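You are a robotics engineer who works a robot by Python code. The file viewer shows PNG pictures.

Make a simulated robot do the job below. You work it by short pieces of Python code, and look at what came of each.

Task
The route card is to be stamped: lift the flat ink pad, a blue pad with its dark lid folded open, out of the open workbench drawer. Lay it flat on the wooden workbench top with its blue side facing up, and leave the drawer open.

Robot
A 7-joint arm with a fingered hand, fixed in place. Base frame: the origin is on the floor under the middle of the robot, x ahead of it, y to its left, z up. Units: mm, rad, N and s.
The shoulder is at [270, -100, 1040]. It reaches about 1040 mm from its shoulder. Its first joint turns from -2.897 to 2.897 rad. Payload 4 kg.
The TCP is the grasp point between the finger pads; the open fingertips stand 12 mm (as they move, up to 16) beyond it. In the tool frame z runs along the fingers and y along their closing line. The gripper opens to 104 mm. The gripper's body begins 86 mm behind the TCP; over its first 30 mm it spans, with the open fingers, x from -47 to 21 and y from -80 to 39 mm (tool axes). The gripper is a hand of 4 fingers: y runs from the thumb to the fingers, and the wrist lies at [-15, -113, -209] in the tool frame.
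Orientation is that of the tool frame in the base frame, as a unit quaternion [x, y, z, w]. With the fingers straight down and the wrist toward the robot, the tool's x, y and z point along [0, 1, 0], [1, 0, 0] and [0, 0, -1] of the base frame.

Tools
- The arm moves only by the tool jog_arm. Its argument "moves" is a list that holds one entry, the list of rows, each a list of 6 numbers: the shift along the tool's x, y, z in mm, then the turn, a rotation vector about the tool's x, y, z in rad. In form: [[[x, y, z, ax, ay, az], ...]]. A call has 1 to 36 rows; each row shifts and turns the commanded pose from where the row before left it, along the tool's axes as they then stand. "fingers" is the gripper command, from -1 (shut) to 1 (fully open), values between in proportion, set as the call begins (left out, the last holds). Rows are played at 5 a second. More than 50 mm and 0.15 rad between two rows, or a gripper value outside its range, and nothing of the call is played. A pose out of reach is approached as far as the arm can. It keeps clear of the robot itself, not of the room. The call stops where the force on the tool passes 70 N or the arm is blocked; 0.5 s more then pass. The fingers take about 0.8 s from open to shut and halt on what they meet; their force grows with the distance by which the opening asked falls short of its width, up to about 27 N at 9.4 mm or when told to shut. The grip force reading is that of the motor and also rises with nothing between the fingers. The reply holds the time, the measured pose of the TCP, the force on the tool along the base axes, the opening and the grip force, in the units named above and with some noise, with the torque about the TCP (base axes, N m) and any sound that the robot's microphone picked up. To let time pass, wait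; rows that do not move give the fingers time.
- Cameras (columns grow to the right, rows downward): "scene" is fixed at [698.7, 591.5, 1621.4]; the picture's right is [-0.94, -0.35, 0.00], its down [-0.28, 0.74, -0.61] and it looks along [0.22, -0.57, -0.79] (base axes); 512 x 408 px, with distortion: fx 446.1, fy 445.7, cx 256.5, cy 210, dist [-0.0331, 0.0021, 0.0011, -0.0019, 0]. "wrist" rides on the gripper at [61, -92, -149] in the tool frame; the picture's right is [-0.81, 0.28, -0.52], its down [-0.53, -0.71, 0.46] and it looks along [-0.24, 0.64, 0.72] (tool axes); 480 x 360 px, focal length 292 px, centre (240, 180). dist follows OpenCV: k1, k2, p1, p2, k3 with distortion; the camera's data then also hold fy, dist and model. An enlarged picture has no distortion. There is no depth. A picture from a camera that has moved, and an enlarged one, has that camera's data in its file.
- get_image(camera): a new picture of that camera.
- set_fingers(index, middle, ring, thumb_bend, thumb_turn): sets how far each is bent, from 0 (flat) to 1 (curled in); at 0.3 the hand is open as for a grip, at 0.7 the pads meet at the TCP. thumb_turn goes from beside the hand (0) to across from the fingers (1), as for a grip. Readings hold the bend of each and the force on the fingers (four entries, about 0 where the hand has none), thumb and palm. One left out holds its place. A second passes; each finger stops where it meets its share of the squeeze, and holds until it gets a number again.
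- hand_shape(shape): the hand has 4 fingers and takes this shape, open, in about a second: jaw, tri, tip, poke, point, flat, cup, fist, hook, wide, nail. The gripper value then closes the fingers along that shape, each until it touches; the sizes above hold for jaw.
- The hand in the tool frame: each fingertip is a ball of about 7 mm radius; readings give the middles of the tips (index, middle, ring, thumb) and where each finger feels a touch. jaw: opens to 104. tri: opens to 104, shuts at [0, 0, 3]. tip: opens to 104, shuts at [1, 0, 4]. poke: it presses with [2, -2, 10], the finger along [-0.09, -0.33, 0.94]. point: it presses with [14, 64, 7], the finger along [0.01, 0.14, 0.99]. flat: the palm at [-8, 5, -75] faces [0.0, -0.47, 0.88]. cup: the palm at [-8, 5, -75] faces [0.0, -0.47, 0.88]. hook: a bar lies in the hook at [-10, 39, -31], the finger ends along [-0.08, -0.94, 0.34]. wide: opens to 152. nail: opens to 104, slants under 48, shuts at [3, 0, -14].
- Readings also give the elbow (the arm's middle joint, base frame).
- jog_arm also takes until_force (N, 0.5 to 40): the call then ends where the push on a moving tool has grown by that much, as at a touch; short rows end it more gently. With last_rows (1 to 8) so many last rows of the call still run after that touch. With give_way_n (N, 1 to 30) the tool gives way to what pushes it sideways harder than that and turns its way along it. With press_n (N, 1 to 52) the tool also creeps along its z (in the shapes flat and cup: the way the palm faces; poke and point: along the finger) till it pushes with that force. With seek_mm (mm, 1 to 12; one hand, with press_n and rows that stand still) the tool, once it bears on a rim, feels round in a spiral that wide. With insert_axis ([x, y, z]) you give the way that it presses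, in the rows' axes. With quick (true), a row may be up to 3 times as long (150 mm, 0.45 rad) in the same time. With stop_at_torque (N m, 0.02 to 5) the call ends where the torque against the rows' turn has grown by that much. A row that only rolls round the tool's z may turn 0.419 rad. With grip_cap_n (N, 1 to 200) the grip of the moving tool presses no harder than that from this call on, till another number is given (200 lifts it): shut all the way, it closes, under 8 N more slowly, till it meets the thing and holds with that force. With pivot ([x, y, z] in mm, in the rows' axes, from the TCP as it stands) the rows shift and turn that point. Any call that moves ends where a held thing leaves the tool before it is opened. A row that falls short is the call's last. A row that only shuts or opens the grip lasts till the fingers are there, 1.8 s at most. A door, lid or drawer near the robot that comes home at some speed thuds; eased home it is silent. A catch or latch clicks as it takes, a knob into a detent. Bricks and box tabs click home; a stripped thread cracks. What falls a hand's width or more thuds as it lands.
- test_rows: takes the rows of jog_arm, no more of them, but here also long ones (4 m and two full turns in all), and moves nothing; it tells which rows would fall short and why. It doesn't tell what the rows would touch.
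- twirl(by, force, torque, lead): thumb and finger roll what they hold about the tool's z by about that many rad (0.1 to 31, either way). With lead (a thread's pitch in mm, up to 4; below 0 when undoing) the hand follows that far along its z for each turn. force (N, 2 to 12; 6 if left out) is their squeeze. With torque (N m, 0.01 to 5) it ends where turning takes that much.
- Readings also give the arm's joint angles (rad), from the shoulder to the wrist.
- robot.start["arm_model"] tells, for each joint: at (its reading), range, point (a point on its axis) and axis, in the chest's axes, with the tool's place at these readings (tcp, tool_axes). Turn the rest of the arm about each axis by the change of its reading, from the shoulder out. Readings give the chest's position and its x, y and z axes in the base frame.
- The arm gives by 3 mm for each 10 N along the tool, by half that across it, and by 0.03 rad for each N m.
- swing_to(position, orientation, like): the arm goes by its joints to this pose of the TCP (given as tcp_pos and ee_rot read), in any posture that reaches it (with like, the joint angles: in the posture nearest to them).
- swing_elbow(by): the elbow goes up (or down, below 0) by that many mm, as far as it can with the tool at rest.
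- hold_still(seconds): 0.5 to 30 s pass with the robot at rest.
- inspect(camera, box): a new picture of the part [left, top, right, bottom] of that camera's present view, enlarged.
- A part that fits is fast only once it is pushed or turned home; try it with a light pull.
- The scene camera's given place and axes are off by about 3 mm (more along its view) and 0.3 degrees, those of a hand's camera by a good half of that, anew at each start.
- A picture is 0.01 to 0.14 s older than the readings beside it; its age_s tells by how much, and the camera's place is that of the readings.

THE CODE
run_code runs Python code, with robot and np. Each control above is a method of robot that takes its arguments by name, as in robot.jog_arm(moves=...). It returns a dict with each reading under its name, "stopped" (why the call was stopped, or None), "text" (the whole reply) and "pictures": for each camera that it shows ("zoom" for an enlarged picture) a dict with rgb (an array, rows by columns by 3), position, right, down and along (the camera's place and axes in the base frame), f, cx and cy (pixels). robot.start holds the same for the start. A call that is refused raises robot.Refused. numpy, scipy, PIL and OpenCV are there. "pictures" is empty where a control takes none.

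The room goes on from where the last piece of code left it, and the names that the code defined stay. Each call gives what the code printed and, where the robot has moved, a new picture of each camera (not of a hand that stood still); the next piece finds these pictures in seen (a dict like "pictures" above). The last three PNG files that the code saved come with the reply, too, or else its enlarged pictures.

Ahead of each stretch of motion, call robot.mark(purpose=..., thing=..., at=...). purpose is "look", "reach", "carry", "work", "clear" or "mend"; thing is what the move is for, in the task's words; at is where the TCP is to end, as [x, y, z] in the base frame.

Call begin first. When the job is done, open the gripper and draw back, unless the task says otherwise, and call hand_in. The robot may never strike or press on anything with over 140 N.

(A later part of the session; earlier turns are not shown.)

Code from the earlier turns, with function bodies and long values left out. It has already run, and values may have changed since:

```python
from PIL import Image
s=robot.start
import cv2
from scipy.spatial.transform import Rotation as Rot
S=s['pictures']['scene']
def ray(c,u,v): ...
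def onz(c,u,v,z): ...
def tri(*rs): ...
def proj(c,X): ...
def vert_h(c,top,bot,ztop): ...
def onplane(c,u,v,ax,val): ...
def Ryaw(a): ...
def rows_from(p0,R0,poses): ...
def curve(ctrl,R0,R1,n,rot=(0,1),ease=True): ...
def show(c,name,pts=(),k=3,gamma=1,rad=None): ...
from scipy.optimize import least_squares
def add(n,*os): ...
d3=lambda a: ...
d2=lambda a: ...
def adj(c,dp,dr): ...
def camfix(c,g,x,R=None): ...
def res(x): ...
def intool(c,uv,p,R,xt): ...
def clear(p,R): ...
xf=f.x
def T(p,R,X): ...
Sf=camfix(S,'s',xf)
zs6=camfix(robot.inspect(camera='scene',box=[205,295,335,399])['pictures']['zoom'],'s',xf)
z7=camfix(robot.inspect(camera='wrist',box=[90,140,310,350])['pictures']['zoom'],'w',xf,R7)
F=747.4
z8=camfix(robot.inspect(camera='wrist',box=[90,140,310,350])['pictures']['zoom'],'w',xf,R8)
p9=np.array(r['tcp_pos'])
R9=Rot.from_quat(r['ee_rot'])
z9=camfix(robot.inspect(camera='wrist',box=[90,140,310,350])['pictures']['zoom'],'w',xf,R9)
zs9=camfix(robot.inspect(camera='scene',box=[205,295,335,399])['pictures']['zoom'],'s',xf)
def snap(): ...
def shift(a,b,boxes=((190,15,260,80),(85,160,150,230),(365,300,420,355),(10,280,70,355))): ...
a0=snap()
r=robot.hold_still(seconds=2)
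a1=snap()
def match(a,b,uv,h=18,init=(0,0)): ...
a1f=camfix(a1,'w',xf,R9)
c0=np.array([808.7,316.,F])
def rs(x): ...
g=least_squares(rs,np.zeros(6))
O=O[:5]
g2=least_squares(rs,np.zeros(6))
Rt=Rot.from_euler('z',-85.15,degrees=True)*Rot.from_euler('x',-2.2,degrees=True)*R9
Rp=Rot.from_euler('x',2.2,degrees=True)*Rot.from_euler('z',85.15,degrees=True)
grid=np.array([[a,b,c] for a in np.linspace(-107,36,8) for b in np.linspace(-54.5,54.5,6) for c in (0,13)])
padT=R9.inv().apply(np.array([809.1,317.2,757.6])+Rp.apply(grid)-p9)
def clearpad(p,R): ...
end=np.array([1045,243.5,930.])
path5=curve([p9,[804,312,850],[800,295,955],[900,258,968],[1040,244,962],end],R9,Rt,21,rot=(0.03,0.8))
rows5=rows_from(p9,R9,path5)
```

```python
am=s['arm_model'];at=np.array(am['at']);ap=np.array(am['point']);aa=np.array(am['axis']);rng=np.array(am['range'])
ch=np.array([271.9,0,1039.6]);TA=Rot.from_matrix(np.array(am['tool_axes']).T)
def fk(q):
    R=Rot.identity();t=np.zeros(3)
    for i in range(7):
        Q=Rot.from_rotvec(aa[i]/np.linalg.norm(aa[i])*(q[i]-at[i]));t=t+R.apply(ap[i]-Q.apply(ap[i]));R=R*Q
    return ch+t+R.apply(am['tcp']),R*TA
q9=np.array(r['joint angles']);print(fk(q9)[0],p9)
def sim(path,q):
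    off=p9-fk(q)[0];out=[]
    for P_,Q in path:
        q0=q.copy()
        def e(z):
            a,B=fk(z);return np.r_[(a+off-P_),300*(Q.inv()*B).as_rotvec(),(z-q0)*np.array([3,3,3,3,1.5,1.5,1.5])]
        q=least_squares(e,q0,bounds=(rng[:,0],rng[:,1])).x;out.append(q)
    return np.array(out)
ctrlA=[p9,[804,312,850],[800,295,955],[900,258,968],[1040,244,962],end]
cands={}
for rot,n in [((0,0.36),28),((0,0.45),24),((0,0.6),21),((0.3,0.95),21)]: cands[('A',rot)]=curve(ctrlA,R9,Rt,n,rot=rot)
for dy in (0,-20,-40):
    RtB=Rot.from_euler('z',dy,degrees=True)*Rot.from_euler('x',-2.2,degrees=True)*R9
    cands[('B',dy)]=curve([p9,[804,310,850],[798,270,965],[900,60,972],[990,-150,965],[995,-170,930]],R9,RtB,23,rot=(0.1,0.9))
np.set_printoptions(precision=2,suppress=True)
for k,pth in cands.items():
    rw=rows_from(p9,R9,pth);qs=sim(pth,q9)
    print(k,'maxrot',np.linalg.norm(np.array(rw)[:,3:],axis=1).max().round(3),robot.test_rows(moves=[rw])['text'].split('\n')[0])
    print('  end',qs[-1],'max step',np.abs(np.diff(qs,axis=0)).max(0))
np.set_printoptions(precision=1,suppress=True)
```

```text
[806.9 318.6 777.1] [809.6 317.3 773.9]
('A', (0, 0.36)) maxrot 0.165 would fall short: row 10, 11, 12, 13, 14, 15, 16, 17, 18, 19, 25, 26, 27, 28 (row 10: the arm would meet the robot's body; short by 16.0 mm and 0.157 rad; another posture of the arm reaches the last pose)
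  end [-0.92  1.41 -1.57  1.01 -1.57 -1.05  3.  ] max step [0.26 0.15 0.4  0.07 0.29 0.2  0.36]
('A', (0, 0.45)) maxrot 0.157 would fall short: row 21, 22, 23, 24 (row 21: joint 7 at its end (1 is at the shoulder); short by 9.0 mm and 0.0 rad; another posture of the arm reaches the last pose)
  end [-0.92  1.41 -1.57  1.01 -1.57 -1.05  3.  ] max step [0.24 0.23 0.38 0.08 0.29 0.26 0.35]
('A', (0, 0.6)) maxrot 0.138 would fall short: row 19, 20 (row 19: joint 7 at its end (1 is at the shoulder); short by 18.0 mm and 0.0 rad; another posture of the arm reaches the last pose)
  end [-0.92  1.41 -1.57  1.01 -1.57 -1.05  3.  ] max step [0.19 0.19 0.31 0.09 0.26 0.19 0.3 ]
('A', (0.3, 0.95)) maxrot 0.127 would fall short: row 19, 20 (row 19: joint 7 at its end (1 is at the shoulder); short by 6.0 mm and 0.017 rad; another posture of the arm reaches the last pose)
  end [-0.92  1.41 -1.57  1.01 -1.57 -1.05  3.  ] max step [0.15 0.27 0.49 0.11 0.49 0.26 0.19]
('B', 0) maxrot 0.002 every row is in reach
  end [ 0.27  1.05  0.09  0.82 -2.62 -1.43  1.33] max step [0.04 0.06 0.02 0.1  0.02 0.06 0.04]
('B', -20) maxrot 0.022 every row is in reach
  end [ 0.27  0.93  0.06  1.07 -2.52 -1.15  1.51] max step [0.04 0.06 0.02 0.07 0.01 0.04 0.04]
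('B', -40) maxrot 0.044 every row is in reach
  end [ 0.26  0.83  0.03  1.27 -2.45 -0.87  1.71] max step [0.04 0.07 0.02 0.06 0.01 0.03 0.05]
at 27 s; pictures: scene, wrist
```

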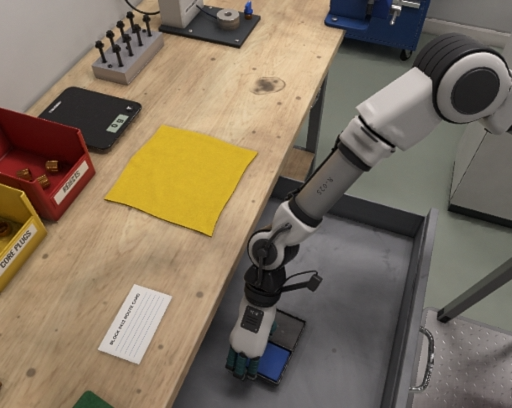

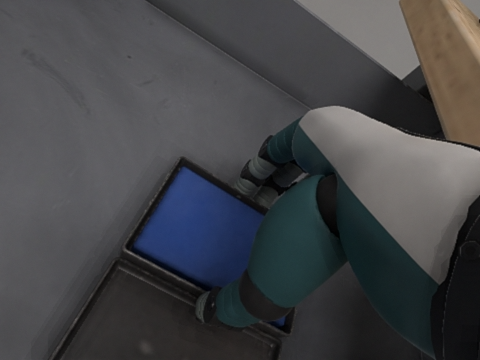

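```python
print('cloth edge',[onz(Sf,u/3,v/3,903) for u,v in [(773,457),(680,425),(600,395),(487,375)]])
RtB=Rot.from_euler('z',-15,degrees=True)*Rot.from_euler('x',-2.2,degrees=True)*R9
endB=np.array([1022,-165,931.])
path5=curve([p9,[803,310,850],[792,275,968],[905,60,968],[1015,-148,966],endB],R9,RtB,23,rot=(0.02,0.85))
rows5=rows_from(p9,R9,path5)
cl=[(round(clearpad(q,Q),1),round(clear(q,Q),1)) for q,Q in path5];print(np.array(cl).T,np.linalg.norm(np.array(rows5)[:,:3],axis=1))
Qe=endB+RtB.apply(padT);print(Qe.min(0),Qe.max(0))
t=robot.test_rows(moves=[rows5+[[0,0,20,0,0,0]]])['text'];print(t)
if t.startswith('every row') and np.min(np.array(cl)[:-1])>14:
    robot.mark(purpose='carry',thing='ink pad',at=[1022,-165,917])
    r=robot.jog_arm(moves=[rows5]);print(r['text'])
    p10=np.array(r['tcp_pos']);R10=Rot.from_quat(r['ee_rot'])
    a2=snap();print(shift(a1,a2));show(a2,'a.png',[],2,0.8)
    zs10=camfix(robot.inspect(camera='scene',box=[190,50,340,170])['pictures']['zoom'],'s',xf);show(zs10,'b.png',[],2,1)
```

```text
cloth edge [array([958. , -69.6, 903. ]), array([1036.8,  -76.8,  903. ]), array([1108.5,  -85.9,  903. ]), array([1202.6,  -75.8,  903. ])]
[[95.9 81.1 58.4 38.8 35.5 32.6 32.2 37.1 42.4 45.7 47.1 48.3 48.9 49.
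  49.1 48.9 48.2 46.6 43.4 37.4 28.2 18.3 13.7]
 [55.5 56.2 56.7 57.4 57.2 55.9 57.6 59.1 59.7 60.7 62.7 63.6 63.7 63.4
  63.  62.4 61.2 59.2 55.7 49.8 40.5 30.6 26.1]] [ 5.5 16.5 27.5 33.  33.  33.  32.9 33.  33.  33.1 33.1 33.1 33.1 33.1
 33.1 33.1 33.1 33.1 33.1 33.  27.5 16.4  5.5]
[ 933.7 -284.7  914.7] [1084.8 -113.2  927.7]
every row is in reach
fingertips at the last pose, as now bent (base frame): [[1029.0, -126.0, 903.0], [1045.0, -130.0, 902.0], [1061.0, -137.0, 906.0], [1008.0, -205.0, 907.0]]
t: 33.2
tcp_pos: [1022.8, -163.8, 929.0]
ee_rot: [0.167, 0.985, -0.017, -0.025]
force: [-0.4, -0.5, -0.3]
wrist_torque: [0.0, 0.0, -0.04]
gripper_width: 68.1
gripper_force: 10.7
shape: wide
bend: [0.45, 0.44, 0.45, 0.43, 1.0]
finger forces: [5.9, 2.8, 1.0, 0.0, 10.1, 0.1]
fingertips: [[5.7, 40.3, 3.8], [-10.1, 40.2, 3.9], [-28.0, 40.0, -0.1], [-0.7, -43.3, 3.0]]
touch: [[5.8, 35.2, 3.7], [-11.5, 35.3, 4.2], [-27.1, 35.3, -0.6], [-1.2, -37.6, 3.7]]
joint angles: [0.216, 1.049, -0.026, 0.819, -2.487, -1.307, 1.503]
elbow: [648.6, -182.5, 1215.7]
joints allow a turn about the tool's z of: [1.745, -0.175]
chest position: [271.7, -1.0, 1039.4]
chest axes: [[1.0, -0.0001, -0.0021], [0.0001, 1.0, 0.0012], [0.0021, -0.0012, 1.0]]
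[[0.18000000715255737, 1.7699999809265137], [2.25, 2.869999885559082], [2.5899999141693115, 0.9200000166893005], [14.59000015258789, -14.84000015258789]]
at 33 s; pictures: scene, wrist, a.png, b.png
```

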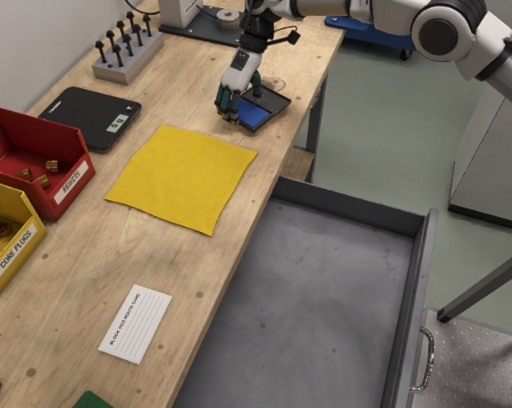

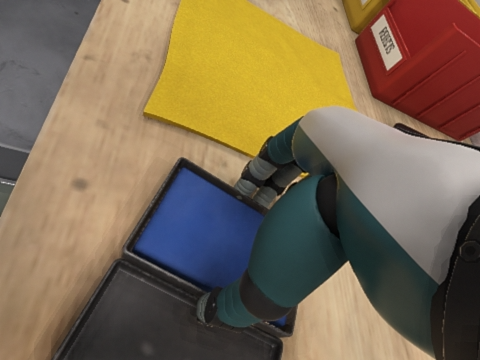

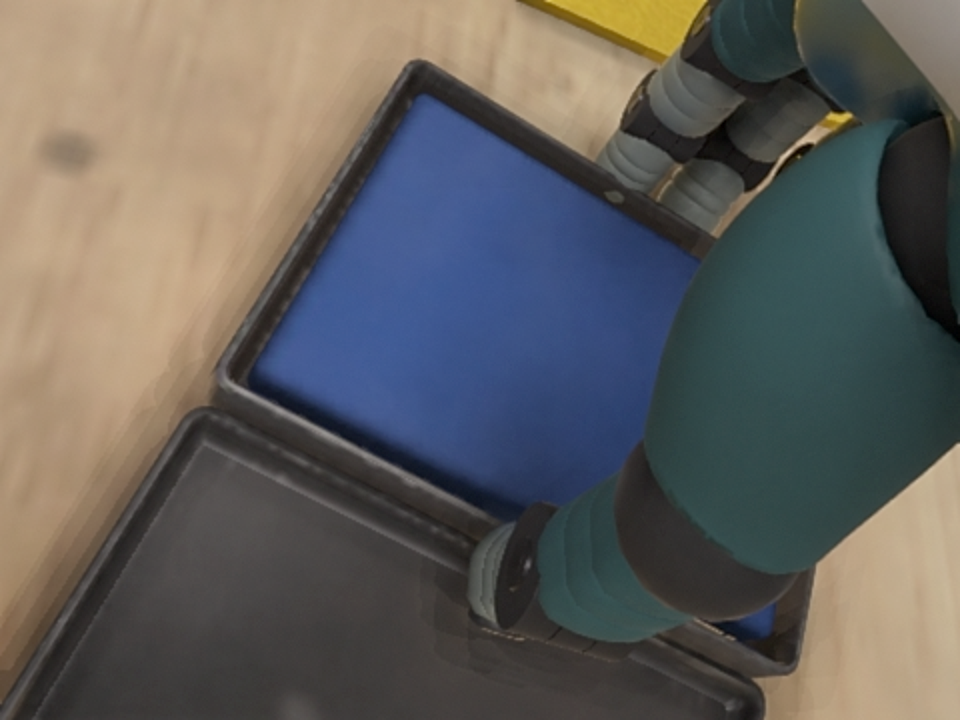

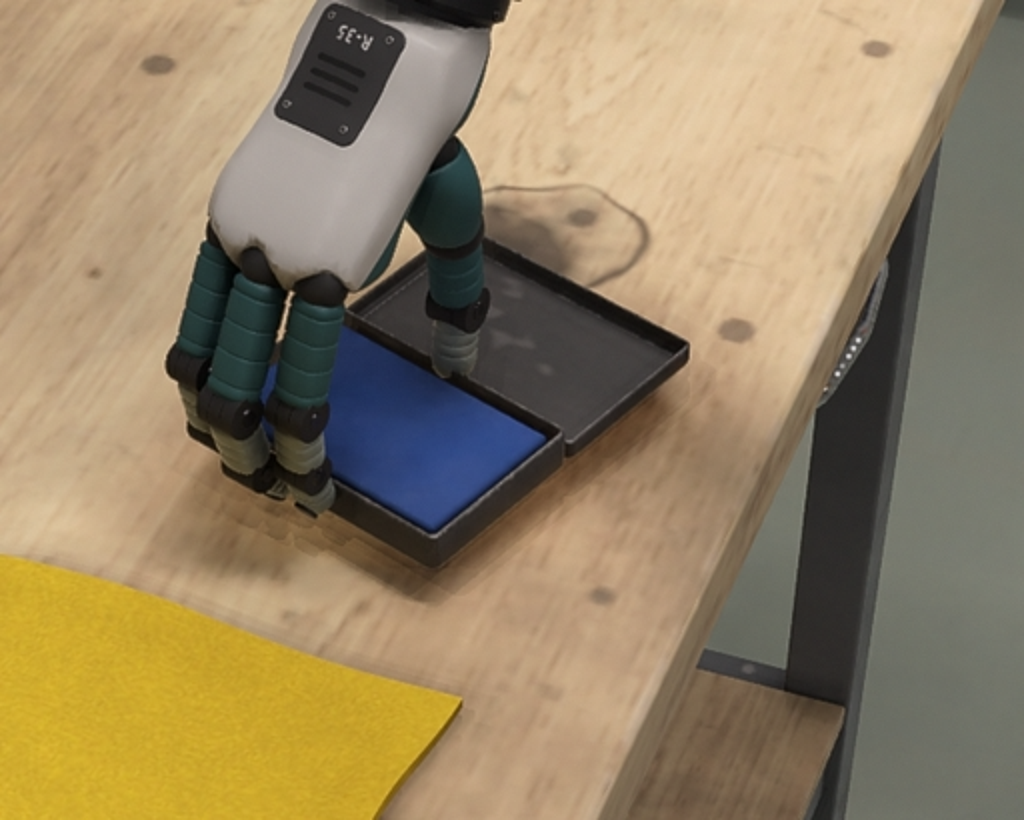

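```python
robot.mark(purpose='carry',thing='ink pad',at=[1023,-164,917])
dn=R10.inv().apply([0,0,-1.])
rows=[[*map(float,dn*d),0,0,0] for d in (3,3,2.5,1.5,1.5,1.5,1.5,1.5,1.5)]
r=robot.jog_arm(moves=[rows],until_force=2.5);print(r['text'])
p11=np.array(r['tcp_pos']);R11=Rot.from_quat(r['ee_rot'])
zs11=camfix(robot.inspect(camera='scene',box=[205,70,305,150])['pictures']['zoom'],'s',xf);show(zs11,'b.png',[],2,1)
```

```text
t: 35.3
tcp_pos: [1021.4, -163.9, 916.9]
ee_rot: [0.167, 0.985, -0.016, -0.025]
force: [-0.6, 0.5, 0.4]
wrist_torque: [0.09, -0.03, -0.01]
gripper_width: 66.1
gripper_force: 10.4
shape: wide
bend: [0.45, 0.44, 0.45, 0.45, 0.99]
finger forces: [6.0, 2.6, 1.5, 0.0, 10.5, 0.0]
fingertips: [[5.7, 40.3, 3.8], [-10.1, 40.2, 3.9], [-26.5, 40.3, 0.4], [-0.3, -41.5, 2.7]]
touch: [[5.7, 34.9, 4.4], [-10.6, 35.9, 3.7], [-26.5, 34.9, 0.2], [0.2, -38.3, 3.0]]
joint angles: [0.216, 1.056, -0.03, 0.841, -2.477, -1.285, 1.482]
elbow: [648.6, -184.0, 1212.7]
joints allow a turn about the tool's z of: [1.745, -0.349]
chest position: [271.7, -0.9, 1039.5]
chest axes: [[1.0, 0.0, -0.0021], [0.0, 1.0, 0.0012], [0.0021, -0.0012, 1.0]]
stopped in row 8: the force on the tool changed by as much as was asked; the commanded pose now lies on the row's line, as far along as the tool got
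at 35 s; pictures: scene, wrist, b.png
```

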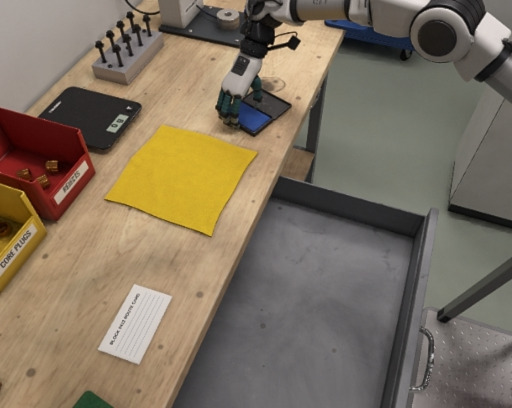

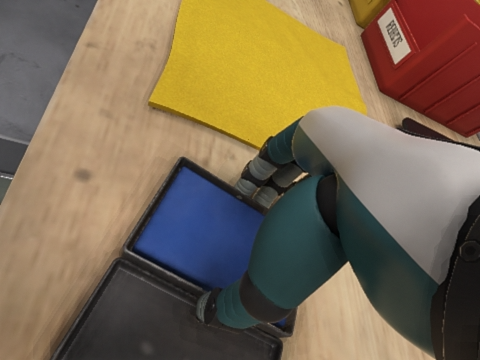

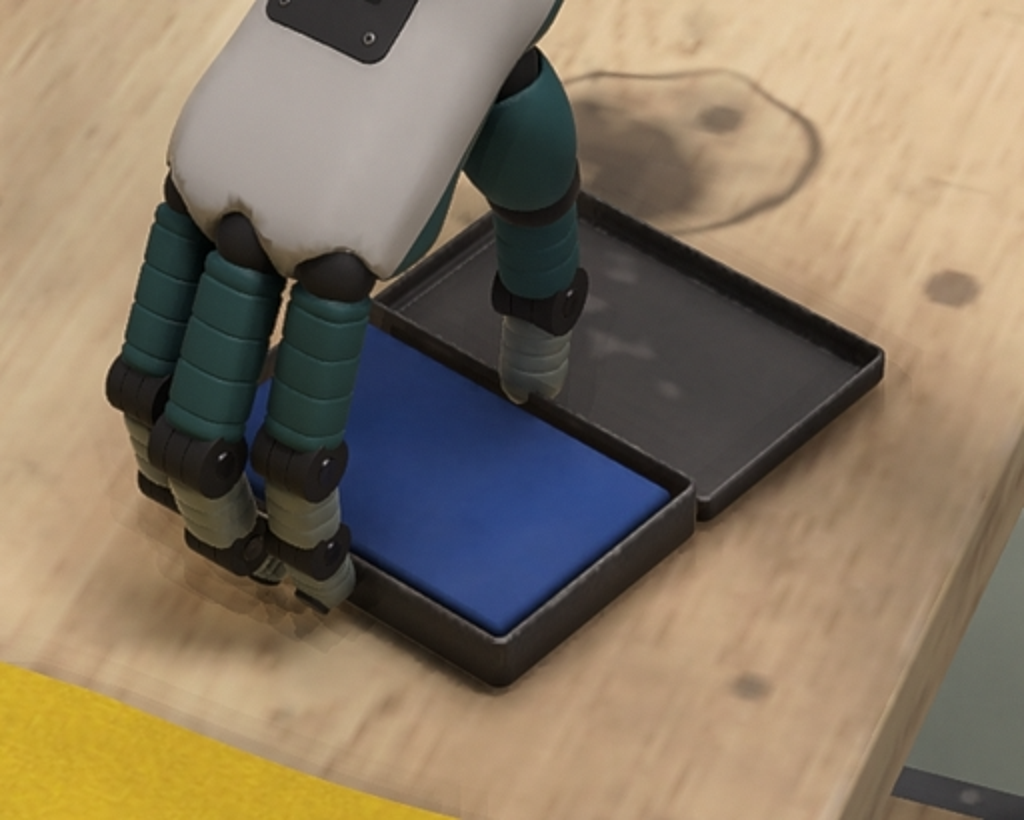

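```python
endC=np.array([930,-190,1040.])
path6=curve([p11,p11+[0,0,60],[985,-172,1020],endC],R11,R11,8)
rows6=[[0]*6]*3+rows_from(p11,R11,path6)
t=robot.test_rows(moves=[rows6])['text'];print(t)
if t.startswith('every row'):
    robot.mark(purpose='clear',thing='ink pad',at=[930,-190,1040])
    r=robot.jog_arm(moves=[rows6],fingers=0.25);print(r['text'])
    zs12=camfix(robot.inspect(camera='scene',box=[205,70,305,150])['pictures']['zoom'],'s',xf);show(zs12,'b.png',[],2,1)
    S2=robot.get_image(camera='scene')['pictures']['scene']
    Image.fromarray(np.hstack([S['rgb'],S2['rgb'],cv2.absdiff(S['rgb'],S2['rgb'])*2])).save('c.png')
```

```text
every row is in reach
fingertips at the last pose, as now bent (base frame): [[939.0, -152.0, 1034.0], [955.0, -157.0, 1033.0], [970.0, -162.0, 1036.0], [918.0, -231.0, 1037.0]]
t: 38.7
tcp_pos: [929.4, -191.4, 1039.0]
ee_rot: [0.167, 0.986, -0.014, -0.024]
force: [0.0, -0.3, 0.3]
wrist_torque: [-0.01, -0.02, -0.01]
gripper_width: 95.2
gripper_force: 0.1
shape: wide
bend: [0.33, 0.33, 0.34, 0.35, 0.98]
finger forces: [0.0, 0.0, 0.1, 0.0, 0.0, 0.1]
fingertips: [[5.2, 55.2, 3.4], [-10.6, 55.0, 4.5], [-26.3, 55.0, 0.0], [0.0, -54.6, 2.9]]
joint angles: [0.267, 0.71, -0.052, 1.185, -2.477, -1.33, 1.421]
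elbow: [565.3, -180.9, 1336.1]
joints allow a turn about the tool's z of: [1.92, -0.873]
chest position: [271.5, -0.9, 1039.5]
chest axes: [[1.0, 0.0001, -0.0019], [-0.0001, 1.0, 0.0012], [0.0019, -0.0012, 1.0]]
at 39 s; pictures: scene, wrist, b.png, c.png
```

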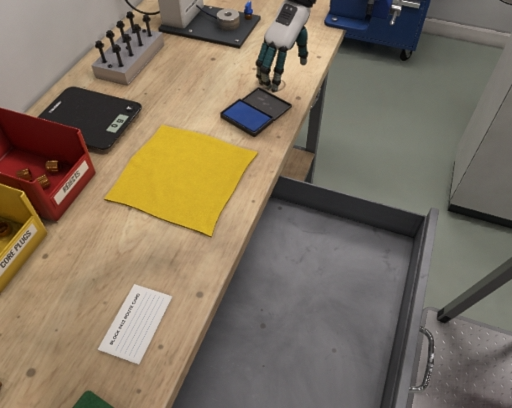

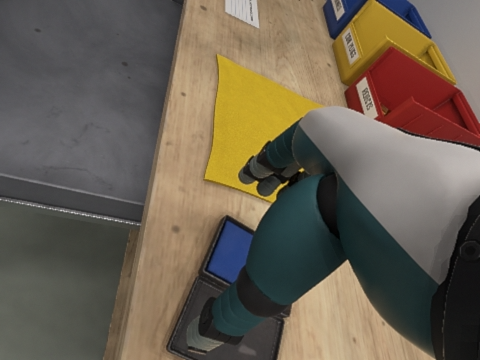

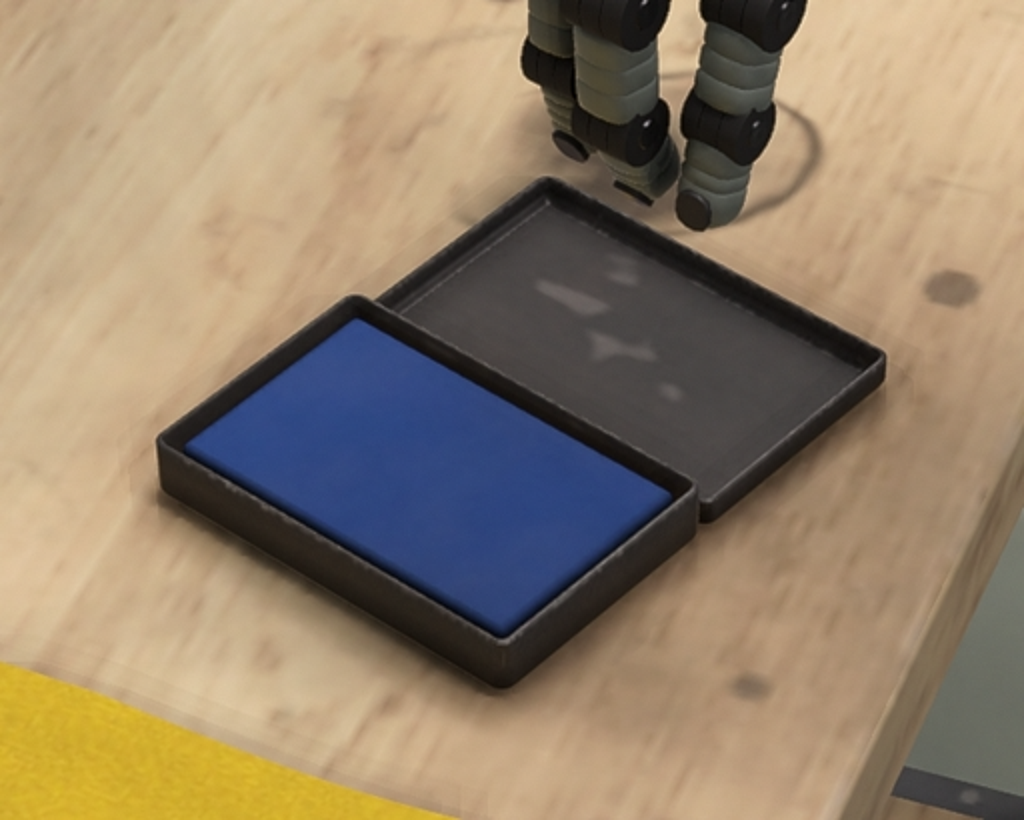

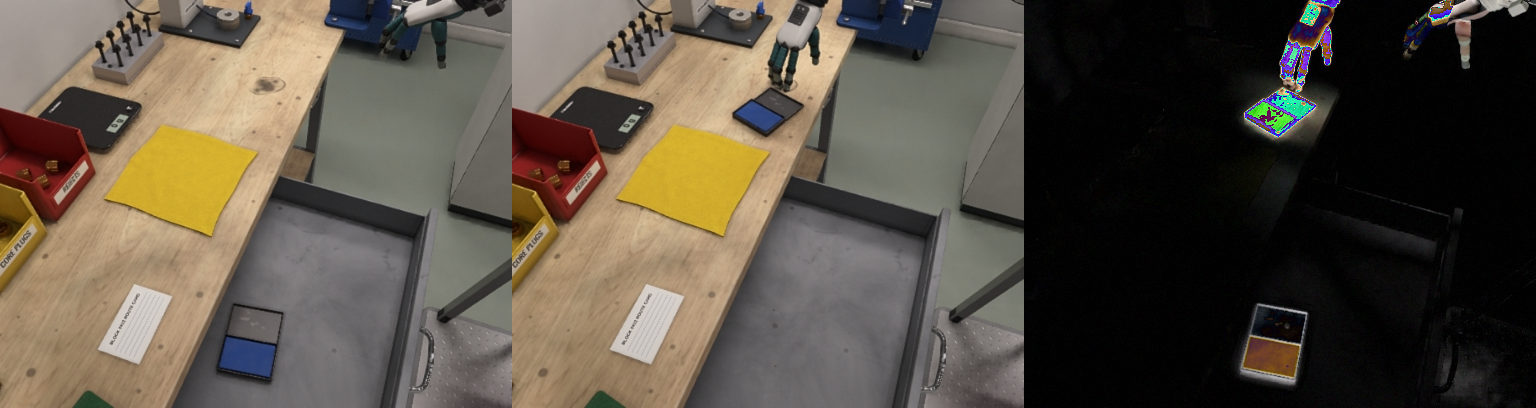

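Request:
hand_in()

```text
Handed in.
```

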